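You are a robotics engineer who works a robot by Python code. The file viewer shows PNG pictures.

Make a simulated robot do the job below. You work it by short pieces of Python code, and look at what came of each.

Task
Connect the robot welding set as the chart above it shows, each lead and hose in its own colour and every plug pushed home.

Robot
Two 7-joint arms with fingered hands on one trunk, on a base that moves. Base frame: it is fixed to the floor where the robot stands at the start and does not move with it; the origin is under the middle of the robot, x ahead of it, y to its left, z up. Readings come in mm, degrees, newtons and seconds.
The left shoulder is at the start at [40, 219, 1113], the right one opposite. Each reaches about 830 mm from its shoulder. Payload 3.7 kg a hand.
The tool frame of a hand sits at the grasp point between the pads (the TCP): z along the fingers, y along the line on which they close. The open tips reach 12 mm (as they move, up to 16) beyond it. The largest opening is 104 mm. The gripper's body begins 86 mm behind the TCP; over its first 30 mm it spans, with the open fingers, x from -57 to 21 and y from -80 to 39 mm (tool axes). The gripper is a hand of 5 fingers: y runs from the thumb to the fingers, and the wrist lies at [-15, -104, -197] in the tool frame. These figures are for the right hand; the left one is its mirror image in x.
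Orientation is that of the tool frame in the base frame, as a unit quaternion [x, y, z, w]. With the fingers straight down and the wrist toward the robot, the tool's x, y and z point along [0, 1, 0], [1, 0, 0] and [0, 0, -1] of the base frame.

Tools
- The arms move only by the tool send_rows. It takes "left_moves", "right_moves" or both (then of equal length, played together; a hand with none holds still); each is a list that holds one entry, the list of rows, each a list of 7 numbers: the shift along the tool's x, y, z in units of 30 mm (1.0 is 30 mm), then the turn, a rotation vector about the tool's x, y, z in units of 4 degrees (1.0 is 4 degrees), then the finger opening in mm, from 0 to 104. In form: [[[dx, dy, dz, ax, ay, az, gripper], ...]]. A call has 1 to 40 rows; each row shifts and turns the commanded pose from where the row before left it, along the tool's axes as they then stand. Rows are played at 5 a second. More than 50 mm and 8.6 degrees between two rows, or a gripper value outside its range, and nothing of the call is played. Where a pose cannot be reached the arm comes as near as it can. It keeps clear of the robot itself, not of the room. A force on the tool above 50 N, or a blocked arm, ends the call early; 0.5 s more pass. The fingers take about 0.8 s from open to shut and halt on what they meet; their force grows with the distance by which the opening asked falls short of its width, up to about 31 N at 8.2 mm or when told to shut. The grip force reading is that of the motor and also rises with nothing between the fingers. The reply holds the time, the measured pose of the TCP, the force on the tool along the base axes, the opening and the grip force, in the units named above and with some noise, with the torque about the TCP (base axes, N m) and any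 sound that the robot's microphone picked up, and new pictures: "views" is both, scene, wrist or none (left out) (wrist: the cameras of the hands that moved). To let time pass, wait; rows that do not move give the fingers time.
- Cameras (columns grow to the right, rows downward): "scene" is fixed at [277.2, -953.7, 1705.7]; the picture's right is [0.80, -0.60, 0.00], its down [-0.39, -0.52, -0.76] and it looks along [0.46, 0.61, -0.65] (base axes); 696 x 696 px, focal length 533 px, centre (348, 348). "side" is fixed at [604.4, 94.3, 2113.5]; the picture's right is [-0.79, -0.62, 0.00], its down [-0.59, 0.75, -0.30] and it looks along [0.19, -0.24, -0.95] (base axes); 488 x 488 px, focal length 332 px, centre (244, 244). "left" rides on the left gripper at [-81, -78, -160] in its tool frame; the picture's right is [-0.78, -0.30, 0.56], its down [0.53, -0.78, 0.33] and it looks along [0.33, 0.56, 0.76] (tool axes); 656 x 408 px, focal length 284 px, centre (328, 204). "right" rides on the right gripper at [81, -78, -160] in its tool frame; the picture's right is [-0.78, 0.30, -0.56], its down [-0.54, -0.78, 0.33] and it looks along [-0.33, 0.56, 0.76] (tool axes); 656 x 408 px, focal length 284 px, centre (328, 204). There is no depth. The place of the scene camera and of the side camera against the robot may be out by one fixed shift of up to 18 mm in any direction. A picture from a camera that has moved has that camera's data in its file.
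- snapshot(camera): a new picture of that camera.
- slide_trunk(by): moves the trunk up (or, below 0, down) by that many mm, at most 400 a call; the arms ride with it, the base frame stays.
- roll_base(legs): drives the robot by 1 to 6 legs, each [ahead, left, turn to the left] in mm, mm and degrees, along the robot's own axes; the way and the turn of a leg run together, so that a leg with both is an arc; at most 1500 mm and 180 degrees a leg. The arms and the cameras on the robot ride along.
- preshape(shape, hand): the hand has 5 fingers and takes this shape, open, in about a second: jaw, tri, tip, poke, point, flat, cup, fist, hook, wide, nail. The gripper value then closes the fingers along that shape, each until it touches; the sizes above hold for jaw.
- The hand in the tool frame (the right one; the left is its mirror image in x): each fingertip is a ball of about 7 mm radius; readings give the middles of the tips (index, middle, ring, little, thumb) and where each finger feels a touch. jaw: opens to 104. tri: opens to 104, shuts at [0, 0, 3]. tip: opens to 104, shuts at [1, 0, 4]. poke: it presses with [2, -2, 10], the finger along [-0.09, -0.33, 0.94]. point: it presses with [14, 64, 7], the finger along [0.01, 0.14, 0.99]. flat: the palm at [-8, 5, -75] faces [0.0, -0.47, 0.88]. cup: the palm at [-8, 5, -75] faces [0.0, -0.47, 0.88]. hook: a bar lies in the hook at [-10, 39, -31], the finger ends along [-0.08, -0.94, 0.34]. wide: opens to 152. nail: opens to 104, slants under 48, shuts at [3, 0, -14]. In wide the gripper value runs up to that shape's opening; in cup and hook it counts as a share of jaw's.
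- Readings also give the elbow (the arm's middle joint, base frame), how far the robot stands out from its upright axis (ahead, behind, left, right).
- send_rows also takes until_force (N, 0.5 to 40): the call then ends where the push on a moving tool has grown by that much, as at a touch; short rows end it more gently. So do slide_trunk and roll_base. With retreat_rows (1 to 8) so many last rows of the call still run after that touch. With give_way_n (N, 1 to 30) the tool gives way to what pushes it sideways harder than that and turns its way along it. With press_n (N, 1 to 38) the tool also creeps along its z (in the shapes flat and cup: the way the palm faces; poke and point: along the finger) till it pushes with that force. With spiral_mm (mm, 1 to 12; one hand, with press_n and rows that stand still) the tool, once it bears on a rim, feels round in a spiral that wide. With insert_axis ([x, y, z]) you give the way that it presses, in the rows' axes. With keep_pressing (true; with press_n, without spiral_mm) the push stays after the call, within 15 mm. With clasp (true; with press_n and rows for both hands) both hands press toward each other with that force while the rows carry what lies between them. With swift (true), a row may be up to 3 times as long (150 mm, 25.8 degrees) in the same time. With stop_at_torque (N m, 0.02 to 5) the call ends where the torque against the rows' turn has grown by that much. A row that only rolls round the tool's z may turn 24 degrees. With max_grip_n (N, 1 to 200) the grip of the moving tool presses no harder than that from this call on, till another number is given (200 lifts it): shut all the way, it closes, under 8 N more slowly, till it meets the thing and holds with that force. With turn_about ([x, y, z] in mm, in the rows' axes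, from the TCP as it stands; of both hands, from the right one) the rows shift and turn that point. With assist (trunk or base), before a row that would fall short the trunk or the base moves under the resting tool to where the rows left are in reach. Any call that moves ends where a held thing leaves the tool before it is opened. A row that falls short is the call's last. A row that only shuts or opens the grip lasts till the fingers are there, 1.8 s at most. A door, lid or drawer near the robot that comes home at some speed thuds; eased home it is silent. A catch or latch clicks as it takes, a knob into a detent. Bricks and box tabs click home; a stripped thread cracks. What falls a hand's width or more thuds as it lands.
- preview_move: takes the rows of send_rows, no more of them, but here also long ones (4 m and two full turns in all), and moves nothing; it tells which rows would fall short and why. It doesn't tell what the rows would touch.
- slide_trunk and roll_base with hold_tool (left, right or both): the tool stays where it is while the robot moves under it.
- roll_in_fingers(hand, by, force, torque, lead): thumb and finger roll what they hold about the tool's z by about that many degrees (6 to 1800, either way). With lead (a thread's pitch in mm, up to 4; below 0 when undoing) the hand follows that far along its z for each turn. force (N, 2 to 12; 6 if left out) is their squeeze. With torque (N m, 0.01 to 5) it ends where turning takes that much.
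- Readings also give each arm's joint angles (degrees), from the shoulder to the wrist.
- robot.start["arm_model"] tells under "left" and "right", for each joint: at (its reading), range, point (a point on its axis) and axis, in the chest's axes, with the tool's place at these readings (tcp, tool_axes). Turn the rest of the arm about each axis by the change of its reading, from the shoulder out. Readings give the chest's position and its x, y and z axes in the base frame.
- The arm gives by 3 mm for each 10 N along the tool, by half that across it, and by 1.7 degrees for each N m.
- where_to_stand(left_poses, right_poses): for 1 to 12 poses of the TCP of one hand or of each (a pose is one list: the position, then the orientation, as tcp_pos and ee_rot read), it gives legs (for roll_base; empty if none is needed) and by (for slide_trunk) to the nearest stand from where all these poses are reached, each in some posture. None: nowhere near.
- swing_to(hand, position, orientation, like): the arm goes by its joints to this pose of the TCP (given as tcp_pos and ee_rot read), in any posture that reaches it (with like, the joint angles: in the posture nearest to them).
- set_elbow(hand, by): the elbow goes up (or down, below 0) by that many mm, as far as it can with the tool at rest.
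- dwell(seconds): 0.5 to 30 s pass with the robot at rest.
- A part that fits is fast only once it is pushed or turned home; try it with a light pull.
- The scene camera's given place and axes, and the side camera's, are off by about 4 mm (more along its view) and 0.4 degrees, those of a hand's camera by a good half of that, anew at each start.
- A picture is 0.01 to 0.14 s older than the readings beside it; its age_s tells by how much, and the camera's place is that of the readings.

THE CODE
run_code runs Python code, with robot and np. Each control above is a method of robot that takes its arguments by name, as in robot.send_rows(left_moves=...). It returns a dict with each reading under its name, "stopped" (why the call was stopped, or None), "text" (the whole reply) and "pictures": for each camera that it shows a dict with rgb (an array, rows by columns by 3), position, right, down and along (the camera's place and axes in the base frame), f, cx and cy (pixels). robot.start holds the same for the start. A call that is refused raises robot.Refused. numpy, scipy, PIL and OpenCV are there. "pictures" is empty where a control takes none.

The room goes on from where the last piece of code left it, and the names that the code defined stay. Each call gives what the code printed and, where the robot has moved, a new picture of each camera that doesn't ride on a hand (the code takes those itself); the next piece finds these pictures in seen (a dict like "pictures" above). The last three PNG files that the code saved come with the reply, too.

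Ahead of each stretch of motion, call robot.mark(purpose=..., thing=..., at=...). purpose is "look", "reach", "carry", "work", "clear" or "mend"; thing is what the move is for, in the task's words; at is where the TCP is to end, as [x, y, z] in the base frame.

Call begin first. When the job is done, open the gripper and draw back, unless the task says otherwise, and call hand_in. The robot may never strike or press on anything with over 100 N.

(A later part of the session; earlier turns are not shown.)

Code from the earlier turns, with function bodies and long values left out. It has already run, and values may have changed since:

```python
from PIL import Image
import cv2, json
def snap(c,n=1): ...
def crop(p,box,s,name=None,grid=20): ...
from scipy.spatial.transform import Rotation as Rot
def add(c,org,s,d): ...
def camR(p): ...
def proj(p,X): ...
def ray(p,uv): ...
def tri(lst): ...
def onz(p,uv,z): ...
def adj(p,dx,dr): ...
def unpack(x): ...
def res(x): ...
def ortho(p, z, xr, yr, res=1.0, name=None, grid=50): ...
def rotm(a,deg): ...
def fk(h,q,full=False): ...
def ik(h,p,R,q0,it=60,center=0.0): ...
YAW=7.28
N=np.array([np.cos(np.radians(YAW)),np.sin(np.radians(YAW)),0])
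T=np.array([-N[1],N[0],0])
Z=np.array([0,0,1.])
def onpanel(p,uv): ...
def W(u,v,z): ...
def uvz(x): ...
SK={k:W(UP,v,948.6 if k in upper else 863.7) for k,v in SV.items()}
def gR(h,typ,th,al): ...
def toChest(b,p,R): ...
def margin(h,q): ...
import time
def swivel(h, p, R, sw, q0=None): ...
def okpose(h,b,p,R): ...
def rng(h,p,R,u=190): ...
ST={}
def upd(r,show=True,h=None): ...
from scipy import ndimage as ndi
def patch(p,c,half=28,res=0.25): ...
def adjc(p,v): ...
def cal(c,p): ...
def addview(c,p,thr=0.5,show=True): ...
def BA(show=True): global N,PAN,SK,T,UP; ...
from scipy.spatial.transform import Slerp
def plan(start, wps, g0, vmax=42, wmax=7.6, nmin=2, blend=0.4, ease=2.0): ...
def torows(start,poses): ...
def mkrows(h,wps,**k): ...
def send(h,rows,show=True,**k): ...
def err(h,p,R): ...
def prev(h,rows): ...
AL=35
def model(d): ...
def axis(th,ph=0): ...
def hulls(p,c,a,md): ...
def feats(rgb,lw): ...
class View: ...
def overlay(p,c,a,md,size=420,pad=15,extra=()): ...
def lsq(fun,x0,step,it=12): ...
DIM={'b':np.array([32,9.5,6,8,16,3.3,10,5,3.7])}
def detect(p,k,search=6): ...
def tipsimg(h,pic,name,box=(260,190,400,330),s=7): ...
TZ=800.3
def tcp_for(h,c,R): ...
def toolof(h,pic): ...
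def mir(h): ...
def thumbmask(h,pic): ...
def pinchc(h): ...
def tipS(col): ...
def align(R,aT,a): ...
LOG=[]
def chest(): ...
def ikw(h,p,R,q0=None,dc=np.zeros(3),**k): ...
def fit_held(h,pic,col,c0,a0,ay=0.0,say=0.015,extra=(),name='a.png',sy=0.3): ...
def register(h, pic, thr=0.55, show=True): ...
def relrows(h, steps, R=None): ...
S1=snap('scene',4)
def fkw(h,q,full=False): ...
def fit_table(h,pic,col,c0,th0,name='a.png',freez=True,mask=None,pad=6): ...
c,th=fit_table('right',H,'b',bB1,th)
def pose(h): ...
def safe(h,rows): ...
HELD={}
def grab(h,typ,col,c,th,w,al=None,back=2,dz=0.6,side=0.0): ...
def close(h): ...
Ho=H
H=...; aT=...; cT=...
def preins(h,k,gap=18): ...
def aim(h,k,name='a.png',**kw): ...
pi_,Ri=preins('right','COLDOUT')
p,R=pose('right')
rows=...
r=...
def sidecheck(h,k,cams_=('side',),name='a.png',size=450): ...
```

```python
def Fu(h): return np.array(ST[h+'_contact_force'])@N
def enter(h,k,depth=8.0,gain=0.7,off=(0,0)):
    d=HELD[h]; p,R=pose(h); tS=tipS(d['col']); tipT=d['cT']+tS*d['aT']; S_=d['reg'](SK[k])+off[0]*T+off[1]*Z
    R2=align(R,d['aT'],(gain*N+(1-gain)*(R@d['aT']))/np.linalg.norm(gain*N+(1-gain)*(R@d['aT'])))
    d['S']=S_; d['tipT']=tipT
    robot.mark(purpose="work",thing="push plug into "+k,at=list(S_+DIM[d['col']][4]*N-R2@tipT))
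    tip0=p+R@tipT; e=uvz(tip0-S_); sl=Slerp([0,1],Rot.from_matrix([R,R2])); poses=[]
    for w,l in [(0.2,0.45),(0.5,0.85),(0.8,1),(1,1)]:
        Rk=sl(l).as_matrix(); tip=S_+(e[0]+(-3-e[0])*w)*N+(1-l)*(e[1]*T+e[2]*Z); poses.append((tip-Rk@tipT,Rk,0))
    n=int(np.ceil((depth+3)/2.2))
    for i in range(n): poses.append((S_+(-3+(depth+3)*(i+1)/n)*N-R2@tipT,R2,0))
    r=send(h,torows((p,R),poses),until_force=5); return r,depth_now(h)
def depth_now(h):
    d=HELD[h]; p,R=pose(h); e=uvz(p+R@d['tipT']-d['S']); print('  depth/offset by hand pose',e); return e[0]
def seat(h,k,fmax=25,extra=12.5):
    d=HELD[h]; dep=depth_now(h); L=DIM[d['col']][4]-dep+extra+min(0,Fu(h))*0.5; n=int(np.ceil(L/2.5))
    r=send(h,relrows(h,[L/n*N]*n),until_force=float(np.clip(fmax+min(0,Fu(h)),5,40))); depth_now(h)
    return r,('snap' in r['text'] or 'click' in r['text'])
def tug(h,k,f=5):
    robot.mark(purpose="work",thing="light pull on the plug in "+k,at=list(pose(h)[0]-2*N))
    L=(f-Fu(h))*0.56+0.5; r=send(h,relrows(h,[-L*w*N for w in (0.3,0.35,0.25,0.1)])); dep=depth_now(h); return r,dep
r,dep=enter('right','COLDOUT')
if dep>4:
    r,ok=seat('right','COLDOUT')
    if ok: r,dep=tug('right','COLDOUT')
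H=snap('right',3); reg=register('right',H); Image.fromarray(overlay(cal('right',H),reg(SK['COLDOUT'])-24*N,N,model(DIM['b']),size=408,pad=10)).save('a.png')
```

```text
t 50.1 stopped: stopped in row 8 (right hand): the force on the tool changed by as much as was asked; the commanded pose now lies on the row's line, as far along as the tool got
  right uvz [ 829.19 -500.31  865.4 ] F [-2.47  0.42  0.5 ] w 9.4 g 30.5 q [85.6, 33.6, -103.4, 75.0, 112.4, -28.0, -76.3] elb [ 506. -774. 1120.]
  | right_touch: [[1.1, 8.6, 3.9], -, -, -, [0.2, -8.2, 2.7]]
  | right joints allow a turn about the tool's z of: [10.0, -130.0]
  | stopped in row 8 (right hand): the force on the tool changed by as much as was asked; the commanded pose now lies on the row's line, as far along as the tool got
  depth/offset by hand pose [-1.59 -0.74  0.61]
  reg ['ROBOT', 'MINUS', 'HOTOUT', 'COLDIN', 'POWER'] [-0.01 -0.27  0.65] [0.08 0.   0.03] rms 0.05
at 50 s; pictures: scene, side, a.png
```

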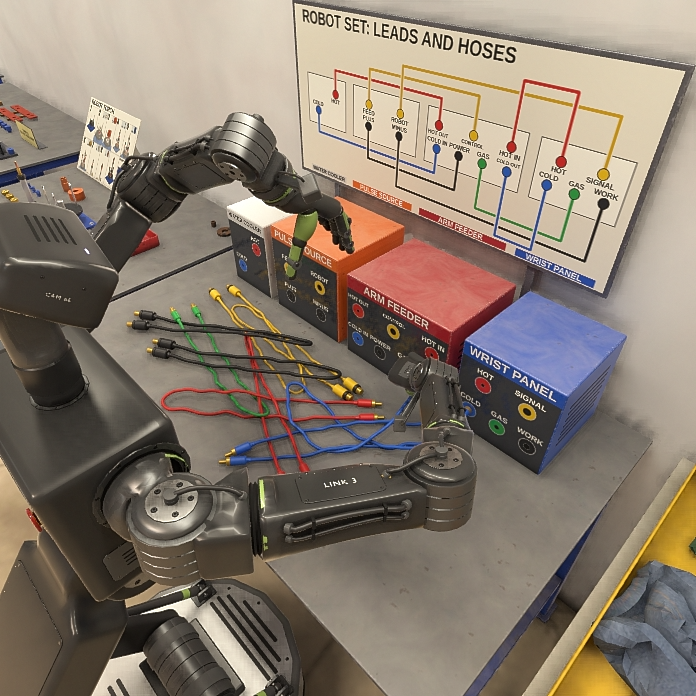

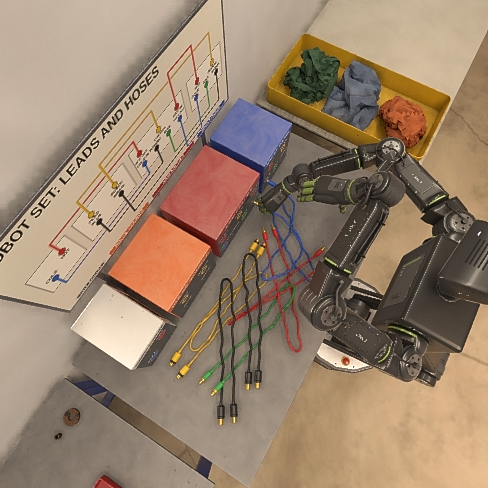

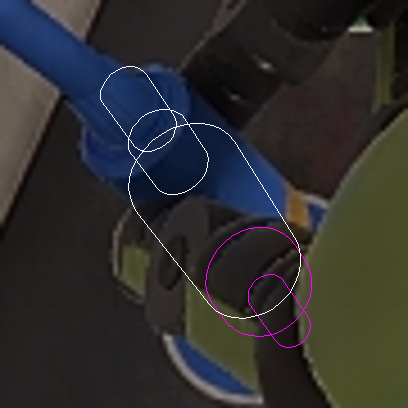

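```python
H=snap('right',8); LOG.append(('rim COLDOUT',H,dict(ST))); print([ (i,l[0]) for i,l in enumerate(LOG)])
def enh(pic,box=(285,215,355,285),s=9,g=0.55):
    a=(255*(np.clip(pic['rgb']/190.,0,1))**g).astype(np.uint8); return np.array(crop(a,box,s,None,10))
ix=[i for i,l in enumerate(LOG) if l[0] in('pre wCOLD2','closed','pre COLDOUT','rim COLDOUT')]
ims=[enh(LOG[i][1]) for i in ix]; Image.fromarray(np.vstack([np.hstack(ims[:2]),np.hstack(ims[2:])])).save('b.png')
e=aim('right','COLDOUT',name=None); sidecheck('right','COLDOUT'); print(ST['right_fingertips'],ST['right_ft_torque'])
```

```text
[(0, 'pre wCOLD'), (1, 'pre wCOLD2'), (2, 'in wCOLD'), (3, 'in wCOLD'), (4, 'in wCOLD'), (5, 'pull wCOLD'), (6, 'above bB1'), (7, 'open b'), (8, 'closed'), (9, 'pre COLDOUT'), (10, 'rim COLDOUT')]
  reg ['ROBOT', 'MINUS', 'HOTOUT', 'COLDIN', 'POWER'] [-0.01 -0.27  0.66] [0.07 0.   0.03] rms 0.05
  held: c [ 832.65 -500.21  861.24] yaw 0.6 pitch 14.9 cost 0.488 | tool c [-0.49  0.61  5.55] a [-0.948, -0.009, 0.318] pinch at s=-1.7 off [-0.71 -0.08 -2.11]
  tip-socket [-1.31  1.73  9.53]
[[1.0, 13.4, 3.8], [-7.9, -3.8, -58.0], [-25.3, -4.7, -65.3], [-37.5, -5.8, -69.9], [-0.2, -12.3, 2.0]] [0.03, 0.0, 0.0]
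at 50 s; pictures: b.png, a.png
```

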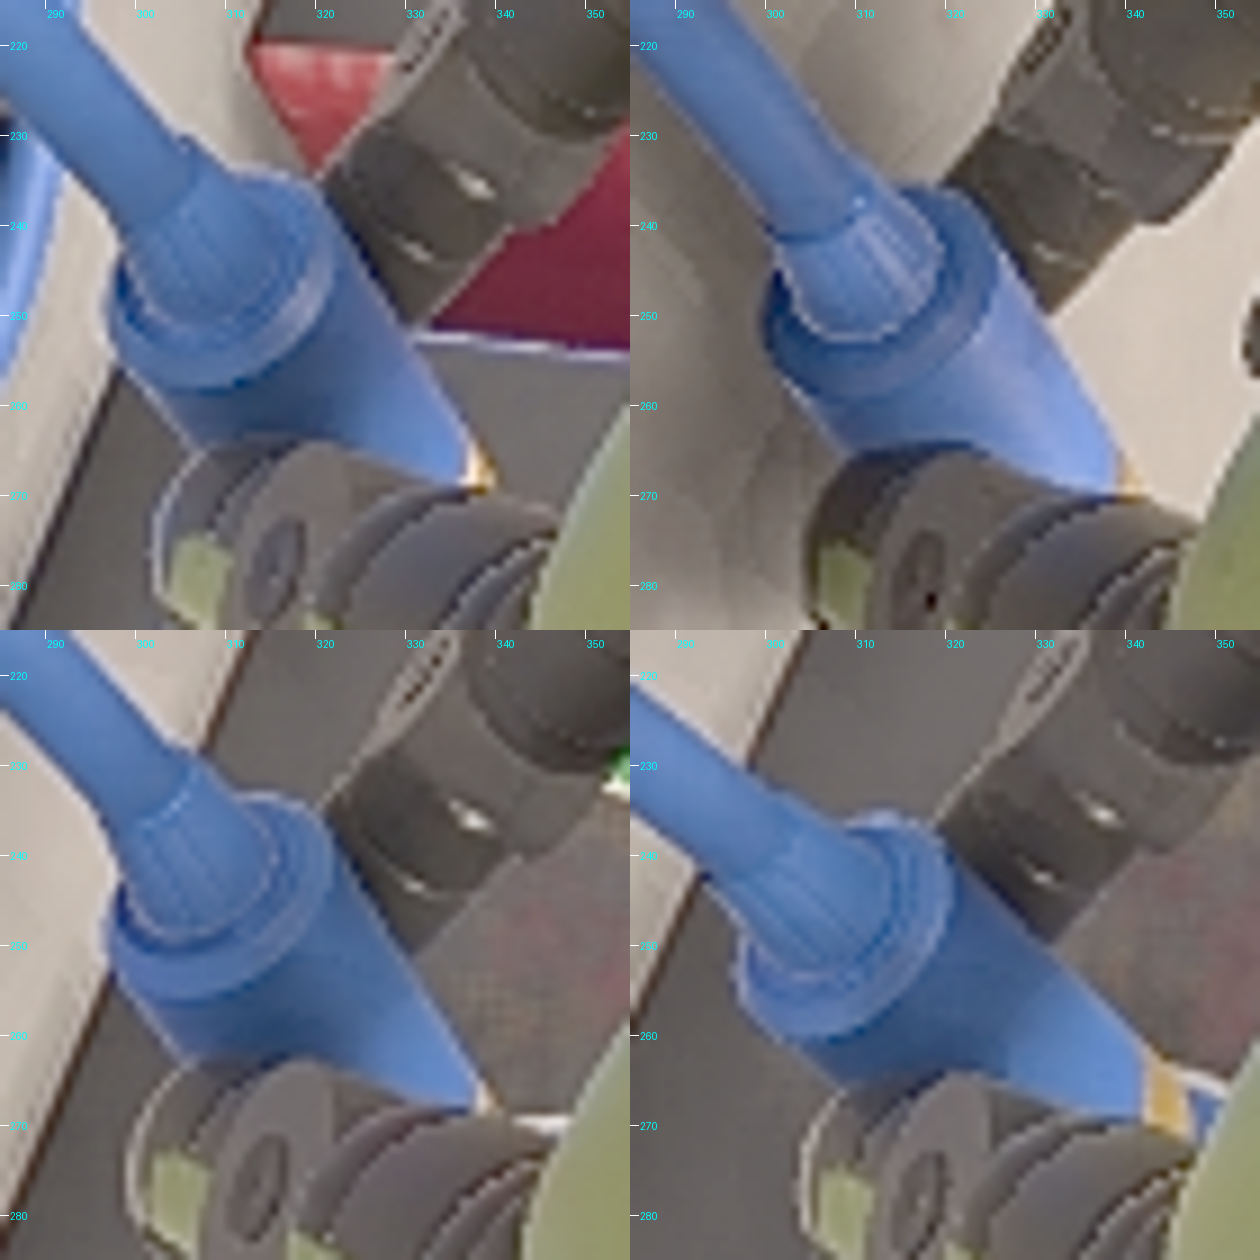

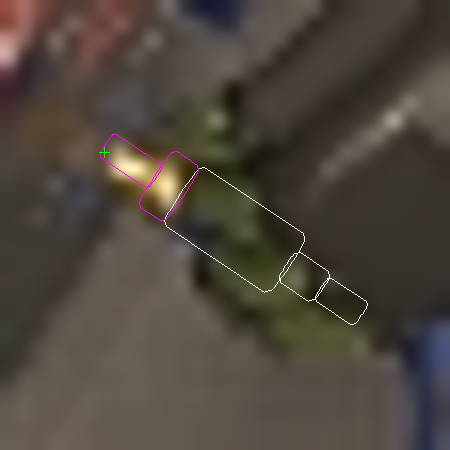

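```python
def profile(col,d=None):
    d=SH[col] if d is None else d
    Lb,Rb,ch,Lc,Rc,Lp,Rp,Ls,Rs1,Rs0=d[:10]; b=Lb/2
    # (s0,r0,s1,r1,label): 0 body, 1 collar, 2 pin
    return [(-b-Ls,Rs0,-b,Rs1,0),(-b,Rs1,-b,Rb-ch,0),(-b,Rb-ch,-b+ch,Rb,0),(-b+ch,Rb,b-ch*0.6,Rb,0),(b-ch*0.6,Rb,b,Rb-ch*0.6,0),(b,Rb-ch*0.6,b,0,0),(b,0,b,Rc,1),(b,Rc,b+Lc,Rc,1),(b+Lc,Rc,b+Lc,0,1),(b+Lc,Rp,b+Lc+Lp-1,Rp,2),(b+Lc+Lp-1,Rp,b+Lc+Lp,Rp-1,2),(b+Lc+Lp,Rp-1,b+Lc+Lp,0,2),(-b-Ls,0,-b-Ls,Rs0,0)]
def cast(o,D,c,a,prof):
    oc=o-c; os_=oc@a; op=oc-os_*a; ds=D@a; Dp=D-ds[:,None]*a
    A0=(Dp*Dp).sum(1); B0=Dp@op; C0_=op@op; tb=np.full(len(D),np.inf); sg=np.full(len(D),-1)
    for i,(s0,r0,s1,r1,lb) in enumerate(prof):
        if abs(s1-s0)<1e-6:
            t=(s0-os_)/ds; r2=A0*t*t+2*B0*t+C0_; ok=(r2>=min(r0,r1)**2)&(r2<=max(r0,r1)**2)&(t>0)
        else:
            k=(r1-r0)/(s1-s0); e=r0+k*(os_-s0); A=A0-k*k*ds*ds; B=B0-k*e*ds; C=C0_-e*e; di=B*B-A*C
            t=(-B-np.sqrt(np.maximum(di,0)))/A; s=os_+t*ds; ok=(di>0)&(s>=s0)&(s<=s1)&(t>0)
        ok&=t<tb; tb[ok]=t[ok]; sg[ok]=i
    hit=sg>=0; t=tb[hit]; rad=op+t[:,None]*Dp[hit]; rad/=np.linalg.norm(rad,axis=1)[:,None]+1e-9
    pr=np.array(prof); nn=np.c_[-(pr[:,3]-pr[:,1]),pr[:,2]-pr[:,0]]; nn/=np.linalg.norm(nn,axis=1)[:,None]+1e-9
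    return hit,sg[hit],nn[sg[hit],:1]*a+nn[sg[hit],1:]*rad,os_+t*ds[hit]
class SView:
    def __init__(s,p,c,a,prof,mask=None,ss=3,pad=3):
        s.p=p; s.ss=ss; md=[(q[0],max(q[2],q[0]+.1),max(q[1],q[3],1),1) for q in prof]; pts=np.vstack([h for h,l in hulls(p,c,a,md)]); m=pad+4
        s.b=b=[int(max(0,pts[:,0].min()-m)),int(max(0,pts[:,1].min()-m)),int(min(p['rgb'].shape[1],pts[:,0].max()+m+1)),int(min(p['rgb'].shape[0],pts[:,1].max()+m+1))]
        s.h,s.w=b[3]-b[1],b[2]-b[0]; uu,vv=np.meshgrid(b[0]+(np.arange(s.w*ss)+.5)/ss,b[1]+(np.arange(s.h*ss)+.5)/ss)
        s.D=np.stack([(uu-p['cx'])/p['f'],(vv-p['cy'])/p['f'],np.ones_like(uu)],-1).reshape(-1,3)@camR(p)
        I=p['rgb'][b[1]:b[3],b[0]:b[2]].astype(np.float32); s.I=np.sqrt(I+10)
        F=s.feat(c,a,prof); cov=F[...,0]; ok=np.ones(cov.shape,bool) if mask is None else mask[b[1]:b[3],b[0]:b[2]].copy()
        # the cord is not modelled: leave out its neighbourhood
        s0=prof[0][0]; cm=np.zeros(cov.shape,np.uint8); r0=prof[0][1]
        for hl,_ in hulls(p,c,a,[(s0-30,s0-6,r0+5,1),(s0-6,s0+0.3,r0+0.8,1)]): cv2.fillConvexPoly(cm,np.round((hl-b[:2]-0.5)*16).astype(np.int32),1,cv2.LINE_8,4)
        ok&=cm==0
        out=ndi.distance_transform_edt(cov<0.3); src=(out>1.5)&ok
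        if not src.any(): src=out>1.5
        iy,ix=ndi.distance_transform_edt(~src,return_distances=False,return_indices=True); s.B=s.I[iy,ix]
        s.M=ok&(out<=pad)
    def feat(s,c,a,prof):
        hit,sg,n,sv=cast(s.p['position'],s.D,c,a,prof); lb=np.array([q[4] for q in prof])[sg]
        e1=np.cross(Z,a); e1/=np.linalg.norm(e1); e2=np.cross(a,e1); x,y,z=n@e1,n@e2,n@a; one=np.ones_like(x); b0=(lb==0)*1.0; b1=(lb==1)*1.0; b2=(lb==2)*1.0; b3=(lb==3)*1.0
        side=b0*(np.abs(z)<0.05)
        Fh=np.stack([one,b0*x,b0*y,b0*z,b0*z*z,b0*x*y,b0*(x*x-y*y),b0*x*z,b0*y*z,side*sv/20,side*sv/20*y,b0*(sg==0),b1,b1*x,b1*y,b1*z,b2,b2*y,b3],-1)
        F=np.zeros((len(s.D),Fh.shape[1]),np.float32); F[hit]=Fh
        F=cv2.resize(F.reshape(s.h*s.ss,s.w*s.ss,-1),(s.w,s.h),interpolation=cv2.INTER_AREA) if F.shape[1]<=4 else F.reshape(s.h,s.ss,s.w,s.ss,-1).mean((1,3))
        return ndi.gaussian_filter(F,(0.5,0.5,0))
    def res(s,c,a,prof,img=False):
        F=s.feat(c,a,prof); Y=s.I-(1-F[...,:1])*s.B; A=F[s.M].astype(float); y=Y[s.M]
        reg=0.05*np.eye(A.shape[1]); reg[0,0]=0
        co=np.linalg.solve(A.T@A+reg,A.T@y); r=A@co-y
        w=1/np.sqrt(1+(r*r).sum(1)/0.8)[:,None]; co=np.linalg.solve((A*w).T@A+reg,(A*w).T@y)
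        if img: return np.clip((F@co+(1-F[...,:1])*s.B)**2-10,0,255)*np.where(s.M,1,0.3)[...,None]
        r=A@co-y; l=r.mean(1,keepdims=True); return ((r-0.55*l)/0.25).ravel()
    def show(s,c,a,prof,size=330):
        g=lambda x:np.array(Image.fromarray((255*np.clip(x/200,0,1)**0.6).astype(np.uint8)).resize((size,int(size*s.h/s.w)),Image.BICUBIC).crop((0,0,size,size)))
        return np.vstack([g(s.I**2-10),g(s.res(c,a,prof,True))])
SH={'b':np.array([32,8.8,1.5,8,8.3,15,3.3,10.5,5.5,4.3])}
data=[(cal('right',LOG[6][1]),c,th,None),(cal('right',LOG[7][1]),c,th,'open')]
ST_=dict(ST); ST.update(LOG[7][2]); m7=thumbmask('right',LOG[7][1]); ST.update(ST_)
pics=[(cal('right',LOG[6][1]),None),(cal('right',LOG[7][1]),m7),(cal('scene',S1),None)]
x=np.r_[c,th,np.zeros(6),SH['b']]; t0=time.time()
for rep in range(3):
    offs=lambda x:[np.zeros(3),x[4:7],x[7:10]]
    Vs=[SView(p,x[:3]+o,axis(x[3]),profile('b',x[10:]),m) for (p,m),o in zip(pics,offs(x))]
    x,cst=lsq(lambda x:np.concatenate([v.res(x[:3]+o,axis(x[3]),profile('b',x[10:])) for v,o in zip(Vs,offs(x))]+[np.repeat(x[4:10]/1.5,20),np.repeat((x[2]-TZ-x[11])/0.7,20)]),x,[.3,.3,.3,.8]+[.3]*6+[.3,.2,.3,.3,.2,.4,.2,.4,.2,.2],8); print(x,cst,time.time()-t0)
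Image.fromarray(np.hstack([v.show(x[:3]+o,axis(x[3]),profile('b',x[10:])) for v,o in zip(Vs,offs(x))])).save('a.png')
```

```text
[ 679.81 -693.31  808.86  -92.36    0.8    -0.26    0.62    1.39   -0.59    0.73   32.73    8.94    2.23    7.16    8.91   16.16    3.32   11.07    5.78
    3.73] 0.725353294711773 19.46124029159546
[ 679.7  -693.05  809.06  -92.34    1.19   -0.67    0.3     1.89   -0.86    0.3    32.7     9.02    2.28    6.87    9.09   16.45    3.31   10.27    5.76
    4.01] 0.7379217469725948 39.60356783866882
[ 679.71 -693.06  809.05  -92.3     1.2    -0.69    0.31    1.93   -0.84    0.23   32.7     9.02    2.26    6.89    9.08   16.42    3.31   10.61    5.77
    3.96] 0.7409906369799165 44.80006384849548
at 50 s; pictures: a.png
```

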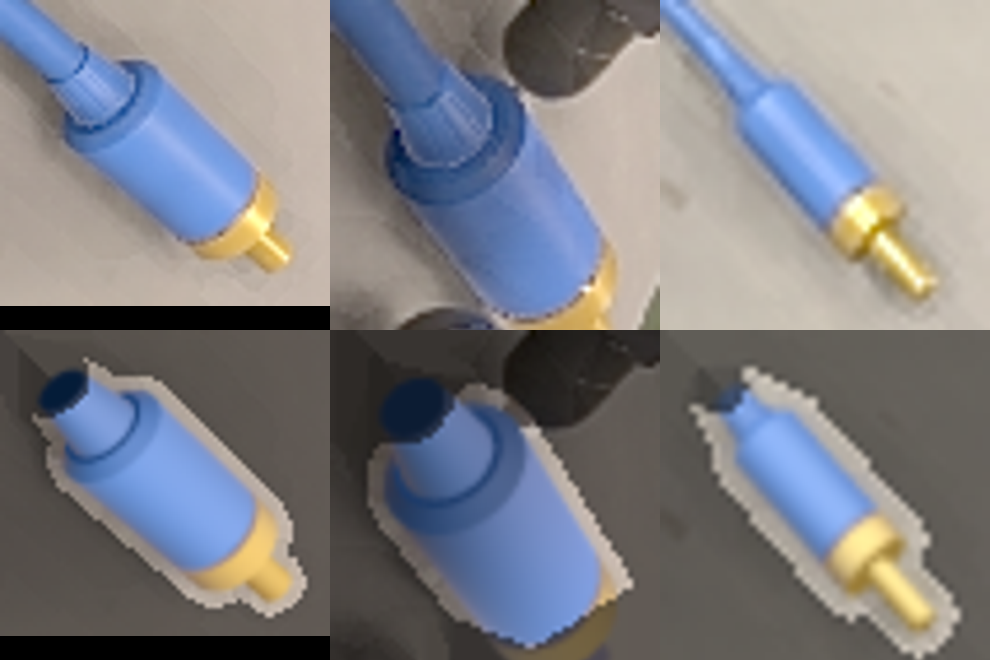

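```python
SH['b']=np.array([32.7,9.0,2.25,7.0,9.05,16.2,3.3,10.6,5.77,3.96]); SH['r']=SH['b'].copy()
def sync(col): d=SH[col]; DIM[col]=np.array([d[0],d[1],d[3],d[4],d[5],d[6],d[7],d[8]*0.85,3.5])
sync('b'); sync('r')
def fit_held(h,pic,col,c0,a0,ay=0.0,say=0.06,sy=0.4,name=None,extra=()):
    pc=cal(h,pic); pf=profile(col); p,R=toolof(h,pic); x=np.r_[c0,np.degrees(np.arctan2(a0[1],a0[0])),np.degrees(np.arcsin(a0[2]))]; pin=p+R@pinchc(h); tm=thumbmask(h,pic)
    for rep in range(3):
        Vs=[SView(pc,x[:3],axis(x[3],x[4]),pf,tm,pad=3)]+[SView(q,x[:3],axis(x[3],x[4]),pf,m_) for q,m_ in extra]
        def fun(x):
            a=axis(x[3],x[4]); d=pin-x[:3]; d-=a*(d@a)
            return np.concatenate([v.res(x[:3],a,pf) for v in Vs]+[np.repeat([d@R[:,1]/sy,(a@R[:,1]-ay)/say],25)])
        x0=x.copy(); x,c=lsq(fun,x,[.25,.25,.25,.7,.7],8)
        if np.abs(x-x0).max()<0.25: break
    a=axis(x[3],x[4]); d=pin-x[:3]; s=d@a
    print('  held: yaw',round(x[3]-YAW,1),'pitch',round(x[4],1),'cost',round(c,2),'| tool c',R.T@(x[:3]-p),'a',np.round(R.T@a,3).tolist(),'pinch s=%.1f'%s,'off',R.T@(d-s*a))
    global LASTFIT; LASTFIT=Vs[0].show(x[:3],a,pf,204)
    return x[:3],a,R.T@(x[:3]-p),R.T@a
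ST_=dict(ST); ims=[]
for i,k,ph in [(1,'wCOLD',0),(2,'wCOLD',0),(5,'wCOLD',0),(8,None,0),(9,'COLDOUT',0),(10,'COLDOUT',14)]:
    nm,pic,s_=LOG[i]; ST.update(s_); p,R=toolof('right',pic); print(nm); reg=register('right',pic,show=False) if k else None
    for say in (0.3,0.03):
        t0=time.time(); al=np.radians(35-ph); cW,aW,_,_=fit_held('right',pic,'b',p+R@np.array([0.6,0.1,5.]),R@np.array([-np.cos(al),0,np.sin(al)]),say=say)
        if k: print('     tip-socket',uvz(cW+tipS('b')*aW-reg(SK[k])),'%.1fs'%(time.time()-t0))
    ims.append(LASTFIT)
ST.update(ST_); Image.fromarray(np.hstack(ims)).save('a.png')
```

```text
pre wCOLD2
  held: yaw -0.4 pitch 0.2 cost 0.94 | tool c [ 1.59 -0.06  5.09] a [-0.821, -0.008, 0.571] pinch s=-0.7 off [-1.3   0.1  -1.87]
     tip-socket [-20.76   1.25  -2.36] 3.7s
  held: yaw -0.3 pitch 0.3 cost 0.94 | tool c [ 1.61 -0.1   4.99] a [-0.822, -0.007, 0.57] pinch s=-0.7 off [-1.26  0.15 -1.81]
     tip-socket [-20.84   1.22  -2.22] 2.2s
in wCOLD
  held: yaw 1.1 pitch 0.8 cost 0.79 | tool c [1.97 0.03 4.62] a [-0.828, 0.015, 0.56] pinch s=-0.1 off [-1.18  0.02 -1.74]
     tip-socket [ 7.82  1.34 -1.25] 4.3s
  held: yaw 1.2 pitch 0.7 cost 0.79 | tool c [1.98 0.06 4.65] a [-0.828, 0.015, 0.561] pinch s=-0.1 off [-1.2  -0.01 -1.77]
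     tip-socket [ 7.84  1.41 -1.35] 2.8s
pull wCOLD
  held: yaw 0.8 pitch -0.1 cost 0.75 | tool c [ 2.34 -0.18  3.6 ] a [-0.818, 0.016, 0.575] pinch s=1.4 off [-0.79  0.01 -1.12]
     tip-socket [15.1   0.99 -1.03] 4.0s
  held: yaw 0.3 pitch 0.3 cost 0.76 | tool c [ 2.18 -0.23  3.64] a [-0.822, 0.008, 0.57] pinch s=1.2 off [-0.75  0.07 -1.08]
     tip-socket [15.27  0.63 -0.72] 3.4s
closed
  held: yaw -99.2 pitch -0.7 cost 0.84 | tool c [-0.49  0.4   5.2 ] a [-0.813, 0.008, 0.583] pinch s=-2.5 off [-0.68 -0.13 -0.95]
  held: yaw -99.0 pitch -1.0 cost 0.84 | tool c [-0.34  0.35  5.03] a [-0.81, 0.011, 0.586] pinch s=-2.3 off [-0.65 -0.08 -0.9 ]
pre COLDOUT
  held: yaw -3.4 pitch 3.2 cost 0.7 | tool c [1.67 0.03 4.88] a [-0.85, -0.061, 0.523] pinch s=-1.1 off [-0.51  0.06 -0.83]
     tip-socket [-18.27  -3.88   0.59] 3.2s
  held: yaw -2.5 pitch 2.5 cost 0.72 | tool c [1.67 0.38 5.31] a [-0.844, -0.045, 0.534] pinch s=-1.3 off [-0.7  -0.29 -1.13]
     tip-socket [-17.96  -2.9   -0.3 ] 3.4s
rim COLDOUT
  held: yaw 5.1 pitch 8.0 cost 0.63 | tool c [-0.08  0.26  4.75] a [-0.901, 0.069, 0.429] pinch s=-1.2 off [-0.61  0.38 -1.34]
     tip-socket [-0.76  4.47  5.43] 4.5s
  held: yaw 4.9 pitch 8.1 cost 0.65 | tool c [-0.07  0.2   4.67] a [-0.902, 0.066, 0.426] pinch s=-1.2 off [-0.57  0.43 -1.28]
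     tip-socket [-0.82  4.3   5.62] 4.9s
at 50 s; pictures: a.png
```

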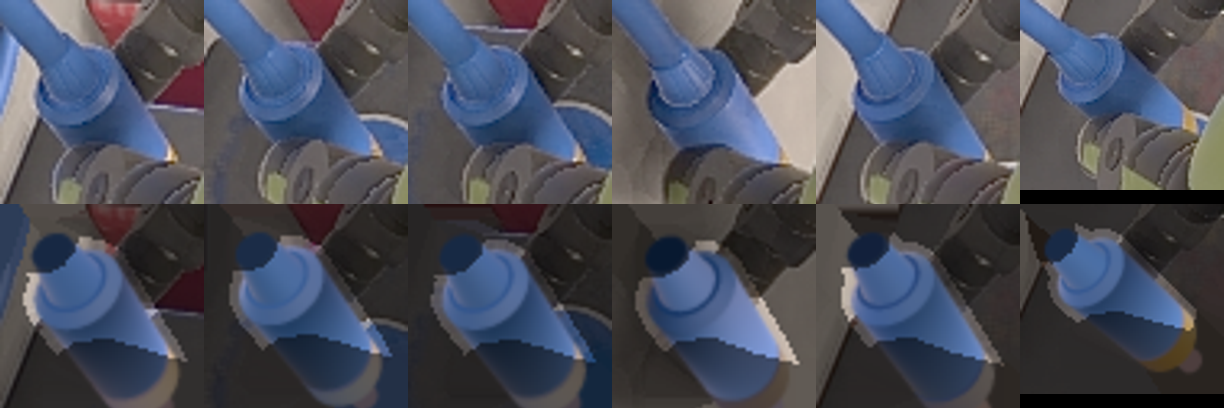

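```python
BIAS={'right':1.2,'left':0.0}
def aim(h,k,name='a.png',**kw):
    d=HELD[h]; H=snap(h,5); LOG.append(('pre '+k,H,dict(ST))); reg=register(h,H); p,R=toolof(h,H)
    cW,aW,cT,aT=fit_held(h,H,d['col'],p+R@d.get('cT0',d['cT']),R@d['aT'],**kw); d['cT0']=cT
    v=cW-H['position']; v/=np.linalg.norm(v); v-=aW*(v@aW); cW=cW-BIAS[h]*v/np.linalg.norm(v)
    d.update(cT=R.T@(cW-p),aT=aT)
    e=uvz(cW+tipS(d['col'])*aW-reg(SK[k])); print('  tip-socket',e,'tips',np.array(ST[h+'_fingertips'])[[0,4]].tolist()); d.update(e=e,reg=reg,aW=aW)
    if name: Image.fromarray(np.hstack([LASTFIT,H['rgb']])).save(name)
    return e
robot.mark(purpose="mend",thing="blue hose plug off the rim of COLD OUT",at=list(pose('right')[0]-8*N))
r=send('right',relrows('right',[-4*N,-5*N]))
HELD['right'].update(cT=np.array([0,0.2,4.7]),aT=np.array([-0.9,0.066,0.428]))
e=aim('right','COLDOUT',say=0.1); sidecheck('right','COLDOUT',name='b.png')
```

```text
t 50.9 stopped: None
  right uvz [ 821.64 -501.76  866.4 ] F [ 0.1   0.79 -0.1 ] w 9.1 g 31.2 q [86.5, 35.0, -104.6, 77.9, 110.8, -26.8, -73.9] elb [ 506. -780. 1126.]
  | right_touch: [[0.2, 8.8, 3.6], -, -, -, [-0.2, -6.8, 2.6]]
  | right joints allow a turn about the tool's z of: [10.0, -140.0]
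  reg ['ROBOT', 'MINUS', 'HOTOUT', 'COLDIN', 'POWER'] [-0.95 -0.12 -0.13] [0.1  0.03 0.  ] rms 0.10
  held: yaw 5.6 pitch 7.4 cost 0.78 | tool c [-0.27 -0.    4.51] a [-0.895, 0.08, 0.438] pinch s=-1.0 off [-0.52  0.83 -1.22]
  tip-socket [-8.62  2.54  8.  ] tips [[1.0, 13.4, 3.8], [-0.8, -11.9, 1.9]]
at 51 s; pictures: scene, side, a.png, b.png
```

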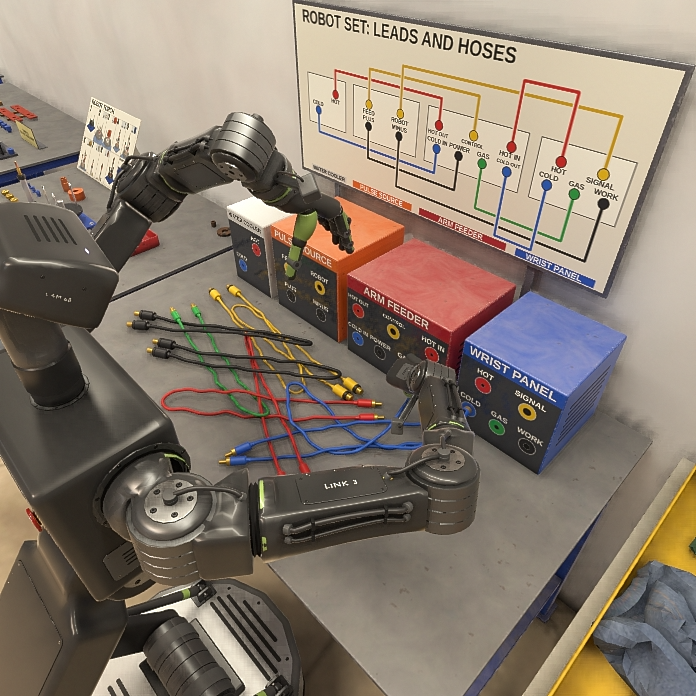

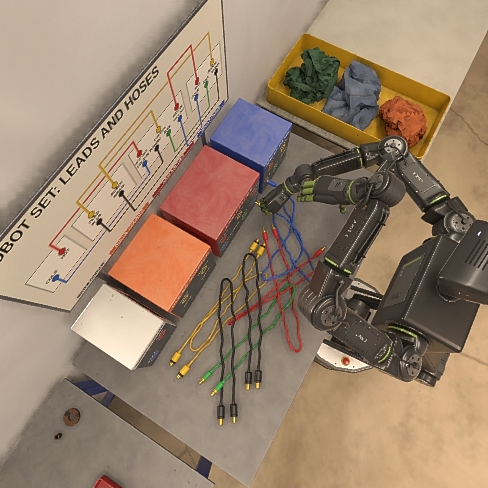

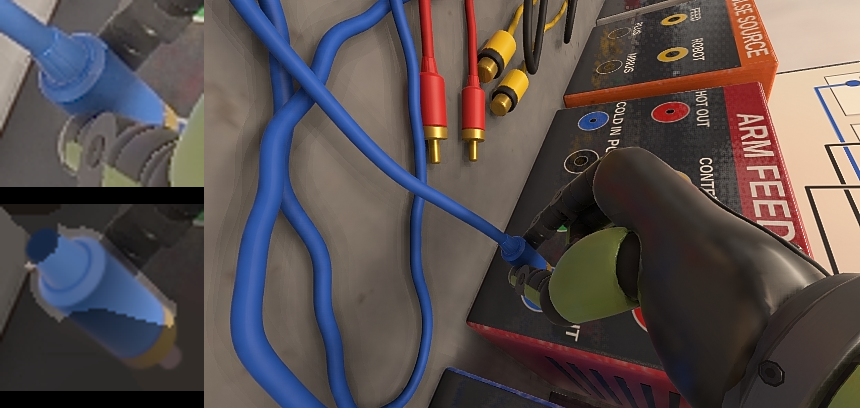

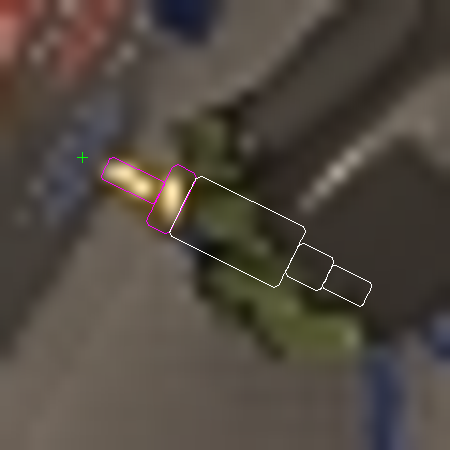

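```python
def square(h,k,gap=5.0,gain=1.0,n=3):
    d=HELD[h]; p,R=pose(h); tipT=d['cT']+tipS(d['col'])*d['aT']; S_=d['reg'](SK[k])
    a=gain*N+(1-gain)*(R@d['aT']); R2=align(R,d['aT'],a/np.linalg.norm(a)); sl=Slerp([0,1],Rot.from_matrix([R,R2])); tip0=p+R@tipT; poses=[]
    for i in range(n):
        l=(1-np.cos(np.pi*(i+1)/n))/2; Rk=sl(l).as_matrix(); poses.append((tip0+(S_-gap*N-tip0)*l-Rk@tipT,Rk,0))
    return send(h,torows((p,R),poses))
square('right','COLDOUT'); e=aim('right','COLDOUT',say=0.1,ay=0.06); sidecheck('right','COLDOUT',name='b.png')
```

```text
t 51.8 stopped: None
  right uvz [ 824.97 -500.17  863.8 ] F [ 0.09 -0.11  1.2 ] w 9.1 g 30.8 q [87.8, 31.3, -105.5, 72.5, 112.9, -32.4, -66.6] elb [ 518. -766. 1129.]
  | right_touch: [[0.7, 8.8, 3.6], -, -, -, [-0.3, -8.2, 2.9]]
  | right joints allow a turn about the tool's z of: [10.0, -80.0]
  reg ['ROBOT', 'MINUS', 'HOTOUT', 'COLDIN', 'POWER', 'CONTROL'] [-1.03 -0.35  0.23] [0.04 0.03 0.07] rms 0.07
  held: yaw -0.3 pitch 0.7 cost 0.7 | tool c [-0.27 -0.05  4.45] a [-0.905, 0.067, 0.42] pinch s=-1.3 off [-0.44  0.43 -1.01]
  tip-socket [-5.58 -0.39 -0.38] tips [[1.0, 13.4, 3.8], [-0.1, -12.8, 2.0]]
at 52 s; pictures: scene, side, a.png, b.png
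```

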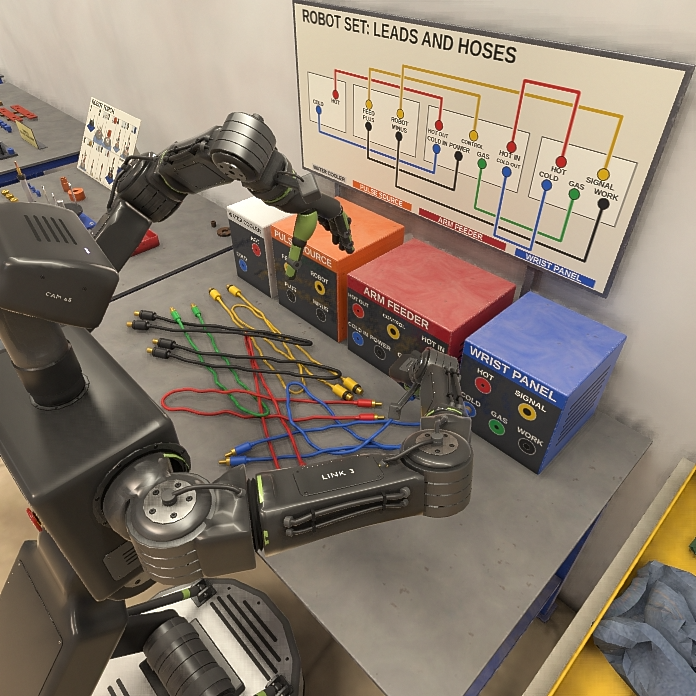

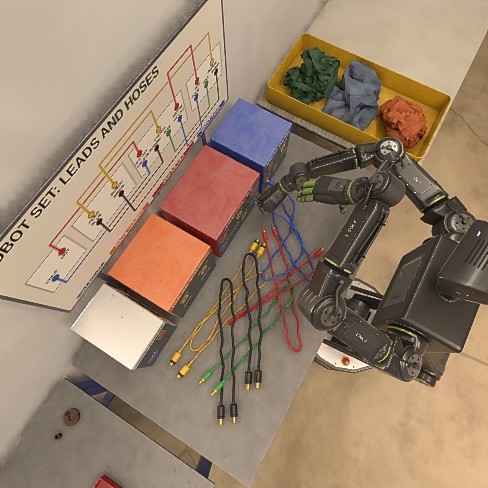

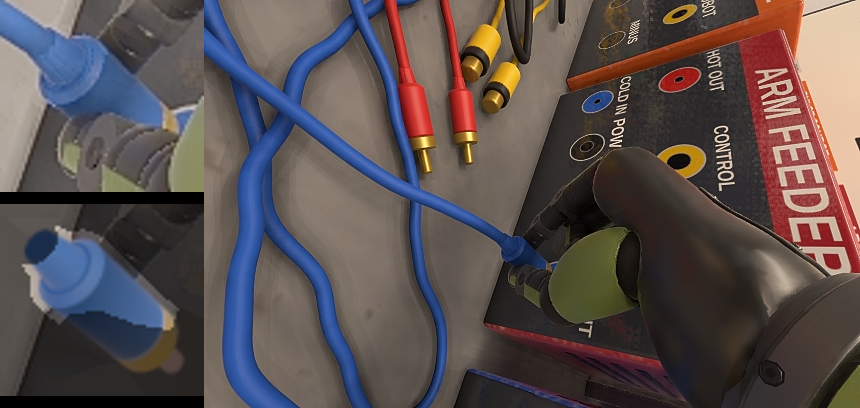

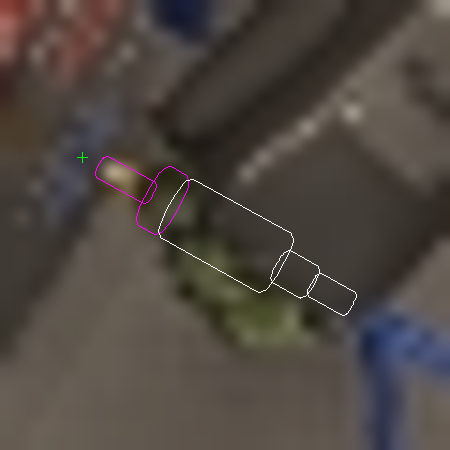

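```python
def enter(h,k,depth=8.0,gain=0.0,off=(0,0),uf=2.5,step=1.8):
    d=HELD[h]; p,R=pose(h); tS=tipS(d['col']); tipT=d['cT']+tS*d['aT']; S_=d['reg'](SK[k])+off[0]*T+off[1]*Z
    a=gain*N+(1-gain)*(R@d['aT']); R2=align(R,d['aT'],a/np.linalg.norm(a))
    d['S']=S_; d['tipT']=tipT
    robot.mark(purpose="work",thing="push plug into "+k,at=list(S_+DIM[d['col']][4]*N-R2@tipT))
    tip0=p+R@tipT; e=uvz(tip0-S_); sl=Slerp([0,1],Rot.from_matrix([R,R2])); poses=[]
    n0=max(1,int(np.ceil((-3-e[0])/4)),int(np.ceil(np.hypot(e[1],e[2])/1.5))); e3=max(-3,e[0])
    for i in range(n0):
        w=(i+1)/n0; l=min(1,w*1.3); Rk=sl(l).as_matrix(); tip=S_+(e[0]+(e3-e[0])*w)*N+(1-l)*(e[1]*T+e[2]*Z); poses.append((tip-Rk@tipT,Rk,0))
    n=int(np.ceil((depth-e3)/step))
    for i in range(n): poses.append((S_+(e3+(depth-e3)*(i+1)/n)*N-R2@tipT,R2,0))
    r=send(h,torows((p,R),poses),until_force=uf); return r,depth_now(h)
def homecheck(h,k,name='a.png'):
    col=HELD[h]['col']; H=snap(h,3); LOG.append(('home '+k,H,dict(ST))); reg=register(h,H,show=False); p,R=toolof(h,H)
    c0=p+R@HELD[h]['cT']; cW,aW,_,_=fit_held(h,H,col,c0,R@HELD[h]['aT'],say=0.1); print('  raw tip-socket',uvz(cW+tipS(col)*aW-reg(SK[k])),'pin length',DIM[col][4])
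    if name: Image.fromarray(np.hstack([LASTFIT,H['rgb']])).save(name)
def finish(h,k,**kw):
    r,dep=enter(h,k,**kw); ok=False
    if dep>3.5:
        r,ok=seat(h,k)
        if ok: r,dep=tug(h,k)
    homecheck(h,k); return ok
ok=finish('right','COLDOUT')
```

```text
t 54.3 stopped: stopped in row 7 (right hand): the force on the tool changed by as much as was asked; the commanded pose now lies on the row's line, as far along as the tool got
  right uvz [ 833.72 -497.96  864.4 ] F [ 0.53  1.75 -0.2 ] w 9.2 g 31.1 q [86.8, 29.8, -103.9, 69.3, 113.7, -33.7, -68.7] elb [ 520. -756. 1126.]
  | right_touch: [[1.2, 8.5, 4.5], -, -, -, [0.8, -8.2, 3.2]]
  | right joints allow a turn about the tool's z of: [10.0, -60.0]
  | stopped in row 7 (right hand): the force on the tool changed by as much as was asked; the commanded pose now lies on the row's line, as far along as the tool got
  depth/offset by hand pose [ 5.87  2.93 -0.39]
  depth/offset by hand pose [ 5.87  2.93 -0.39]
t 57.0 stopped: stopped in row 10 (right hand): the force on the tool changed by as much as was asked; the commanded pose now lies on the row's line, as far along as the tool got
  right uvz [ 842.73 -496.09  864.1 ] F [-10.67  -1.46   4.4 ] w 10.1 g 30.4 q [84.9, 27.8, -100.5, 64.2, 115.2, -37.3, -72.7] elb [ 523. -749. 1119.]
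  | right_touch: [[0.8, 7.9, 2.2], -, -, -, [3.8, -8.1, 3.2]]
  | right joints allow a turn about the tool's z of: [10.0, -50.0]
  | stopped in row 10 (right hand): the force on the tool changed by as much as was asked; the commanded pose now lies on the row's line, as far along as the tool got
  depth/offset by hand pose [12.84  3.01 -0.1 ]
  held: yaw 1.0 pitch -4.4 cost 0.82 | tool c [ 1.78 -0.49  4.29] a [-0.867, 0.078, 0.492] pinch s=-1.2 off [-0.33  0.38 -0.64]
  raw tip-socket [10.03  4.02 -4.65] pin length 16.2
at 57 s; pictures: scene, side, a.png
```

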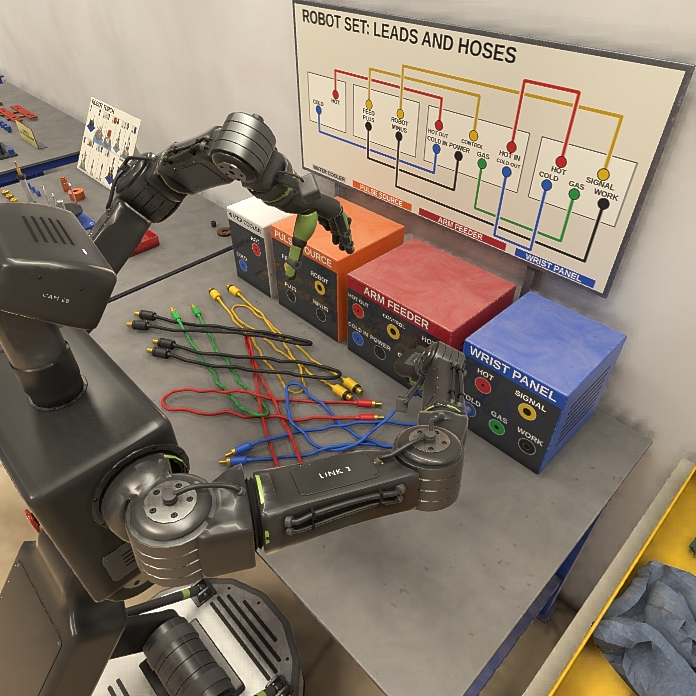

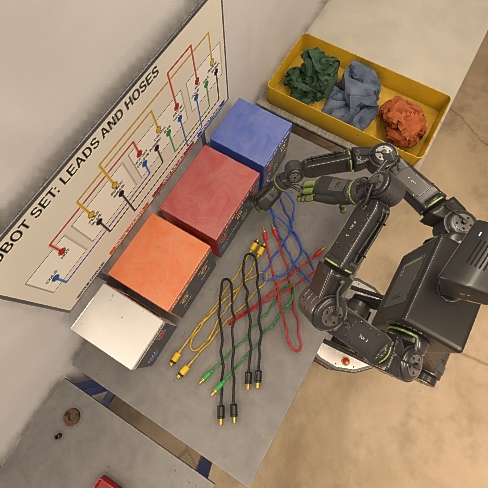

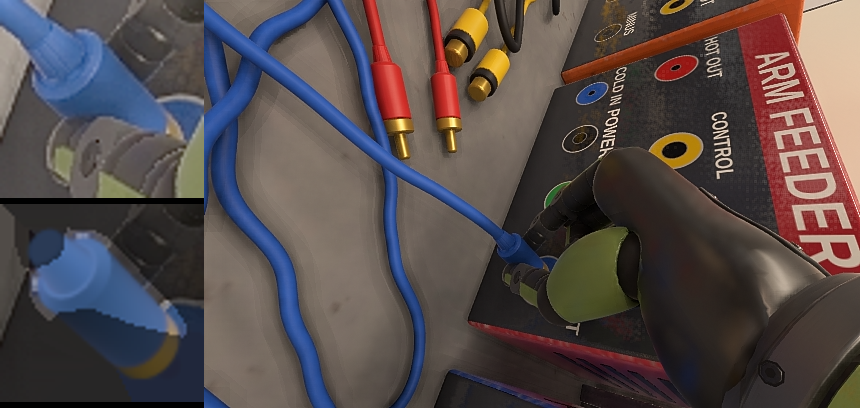

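```python
print(ST['right_ft_torque'],uvz(np.array(ST['right_ft_torque'])),ST['right_fingertips'],ST.get('right_touch'))
H=snap('right',6); reg=register('right',H); pc=cal('right',H); p,R=toolof('right',H)
print('tcp rel socket',uvz(p-reg(SK['COLDOUT'])),'tool z',uvz(R[:,2]),'tool y',uvz(R[:,1]))
for t in ST['right_fingertips']: print(uvz(p+R@np.array(t)-reg(SK['COLDOUT'])))
pe=dict(pc); pe['rgb']=(255*(np.clip(H['rgb']/190.,0,1))**0.55).astype(np.uint8)
a=overlay(pe,reg(SK['COLDOUT'])-(23.3+5)*N,N,model(DIM['b']),size=600,pad=14)
b=overlay(cal('side',snap('side',8)),SK['COLDOUT']-(23.3+5)*N,N,model(DIM['b']),size=600,pad=50)
Image.fromarray(np.hstack([a,b])).save('a.png')
```

```text
[-0.01, 0.03, 0.1] [-0.01  0.03  0.1 ] [[0.9, 12.1, 3.4], [-7.9, -3.8, -58.0], [-25.3, -4.7, -65.3], [-37.6, -5.9, -71.4], [4.1, -12.5, 2.7]] [[0.8, 7.9, 2.2], None, None, None, [3.8, -8.1, 3.2]]
  reg ['MINUS', 'HOTOUT', 'COLDIN', 'POWER', 'CONTROL'] [-0.3  -0.58 -0.16] [0.03 0.04 0.  ] rms 0.06
tcp rel socket [-29.57   3.84   3.05] tool z [ 0.42 -0.03 -0.91] tool y [ 0.06  1.   -0.01]
[-28.21  15.86  -0.48]
[-47.21   1.39  58.94]
[-34.63  -0.2   72.94]
[-26.17  -1.86  83.69]
[-32.89  -8.51  -1.07]
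at 57 s; pictures: a.png
```

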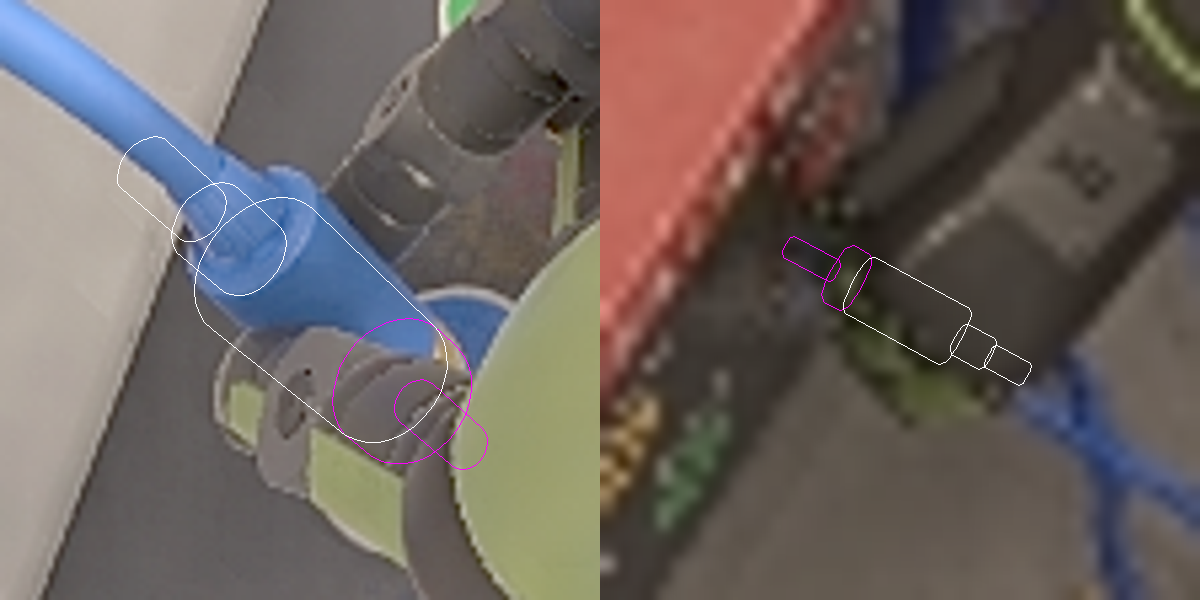

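```python
def pinch_off(h,k):
    H=snap(h,2); reg=register(h,H,show=False); p,R=toolof(h,H); d=HELD[h]
    c=p+R@d['cT']; c2=p+R@pinchc(h); e=uvz(c-reg(SK[k])); print('  body centre off axis',e,'pinch',uvz(c2-reg(SK[k]))); return e
e=pinch_off('right','COLDOUT')
robot.mark(purpose="work",thing="push blue hose plug home in ARM FEEDER COLD OUT",at=list(SK['COLDOUT']-25*N))
lat=-e[1]*T-e[2]*Z
r=send('right',relrows('right',[lat*0.5-1.5*N,lat*0.5]+[2.2*N]*7),until_force=20); depth_now('right'); e=pinch_off('right','COLDOUT'); print(r['right_ft_torque'])
```

```text
body centre off axis [-27.44   3.03   0.17] pinch [-30.55   3.68  -0.77]
t 59.3 stopped: stopped in row 9 (right hand): the force on the tool changed by as much as was asked; the commanded pose now lies on the row's line, as far along as the tool got
  right uvz [ 843.68 -497.32  864.1 ] F [-9.98 -1.55  3.  ] w 10.2 g 31.2 q [84.2, 27.9, -99.1, 63.8, 114.9, -38.2, -73.2] elb [ 523. -746. 1116.]
  | right_touch: [[1.1, 7.9, 4.3], -, -, -, [4.1, -8.1, 2.4]]
  | right joints allow a turn about the tool's z of: [20.0, -50.0]
  | stopped in row 9 (right hand): the force on the tool changed by as much as was asked; the commanded pose now lies on the row's line, as far along as the tool got
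  depth/offset by hand pose [13.52  3.96 -1.06]
  body centre off axis [-26.55   2.78  -0.19] pinch [-29.66   3.42  -1.12]
[0.01, 0.02, 0.12]
at 59 s; pictures: scene, side
```

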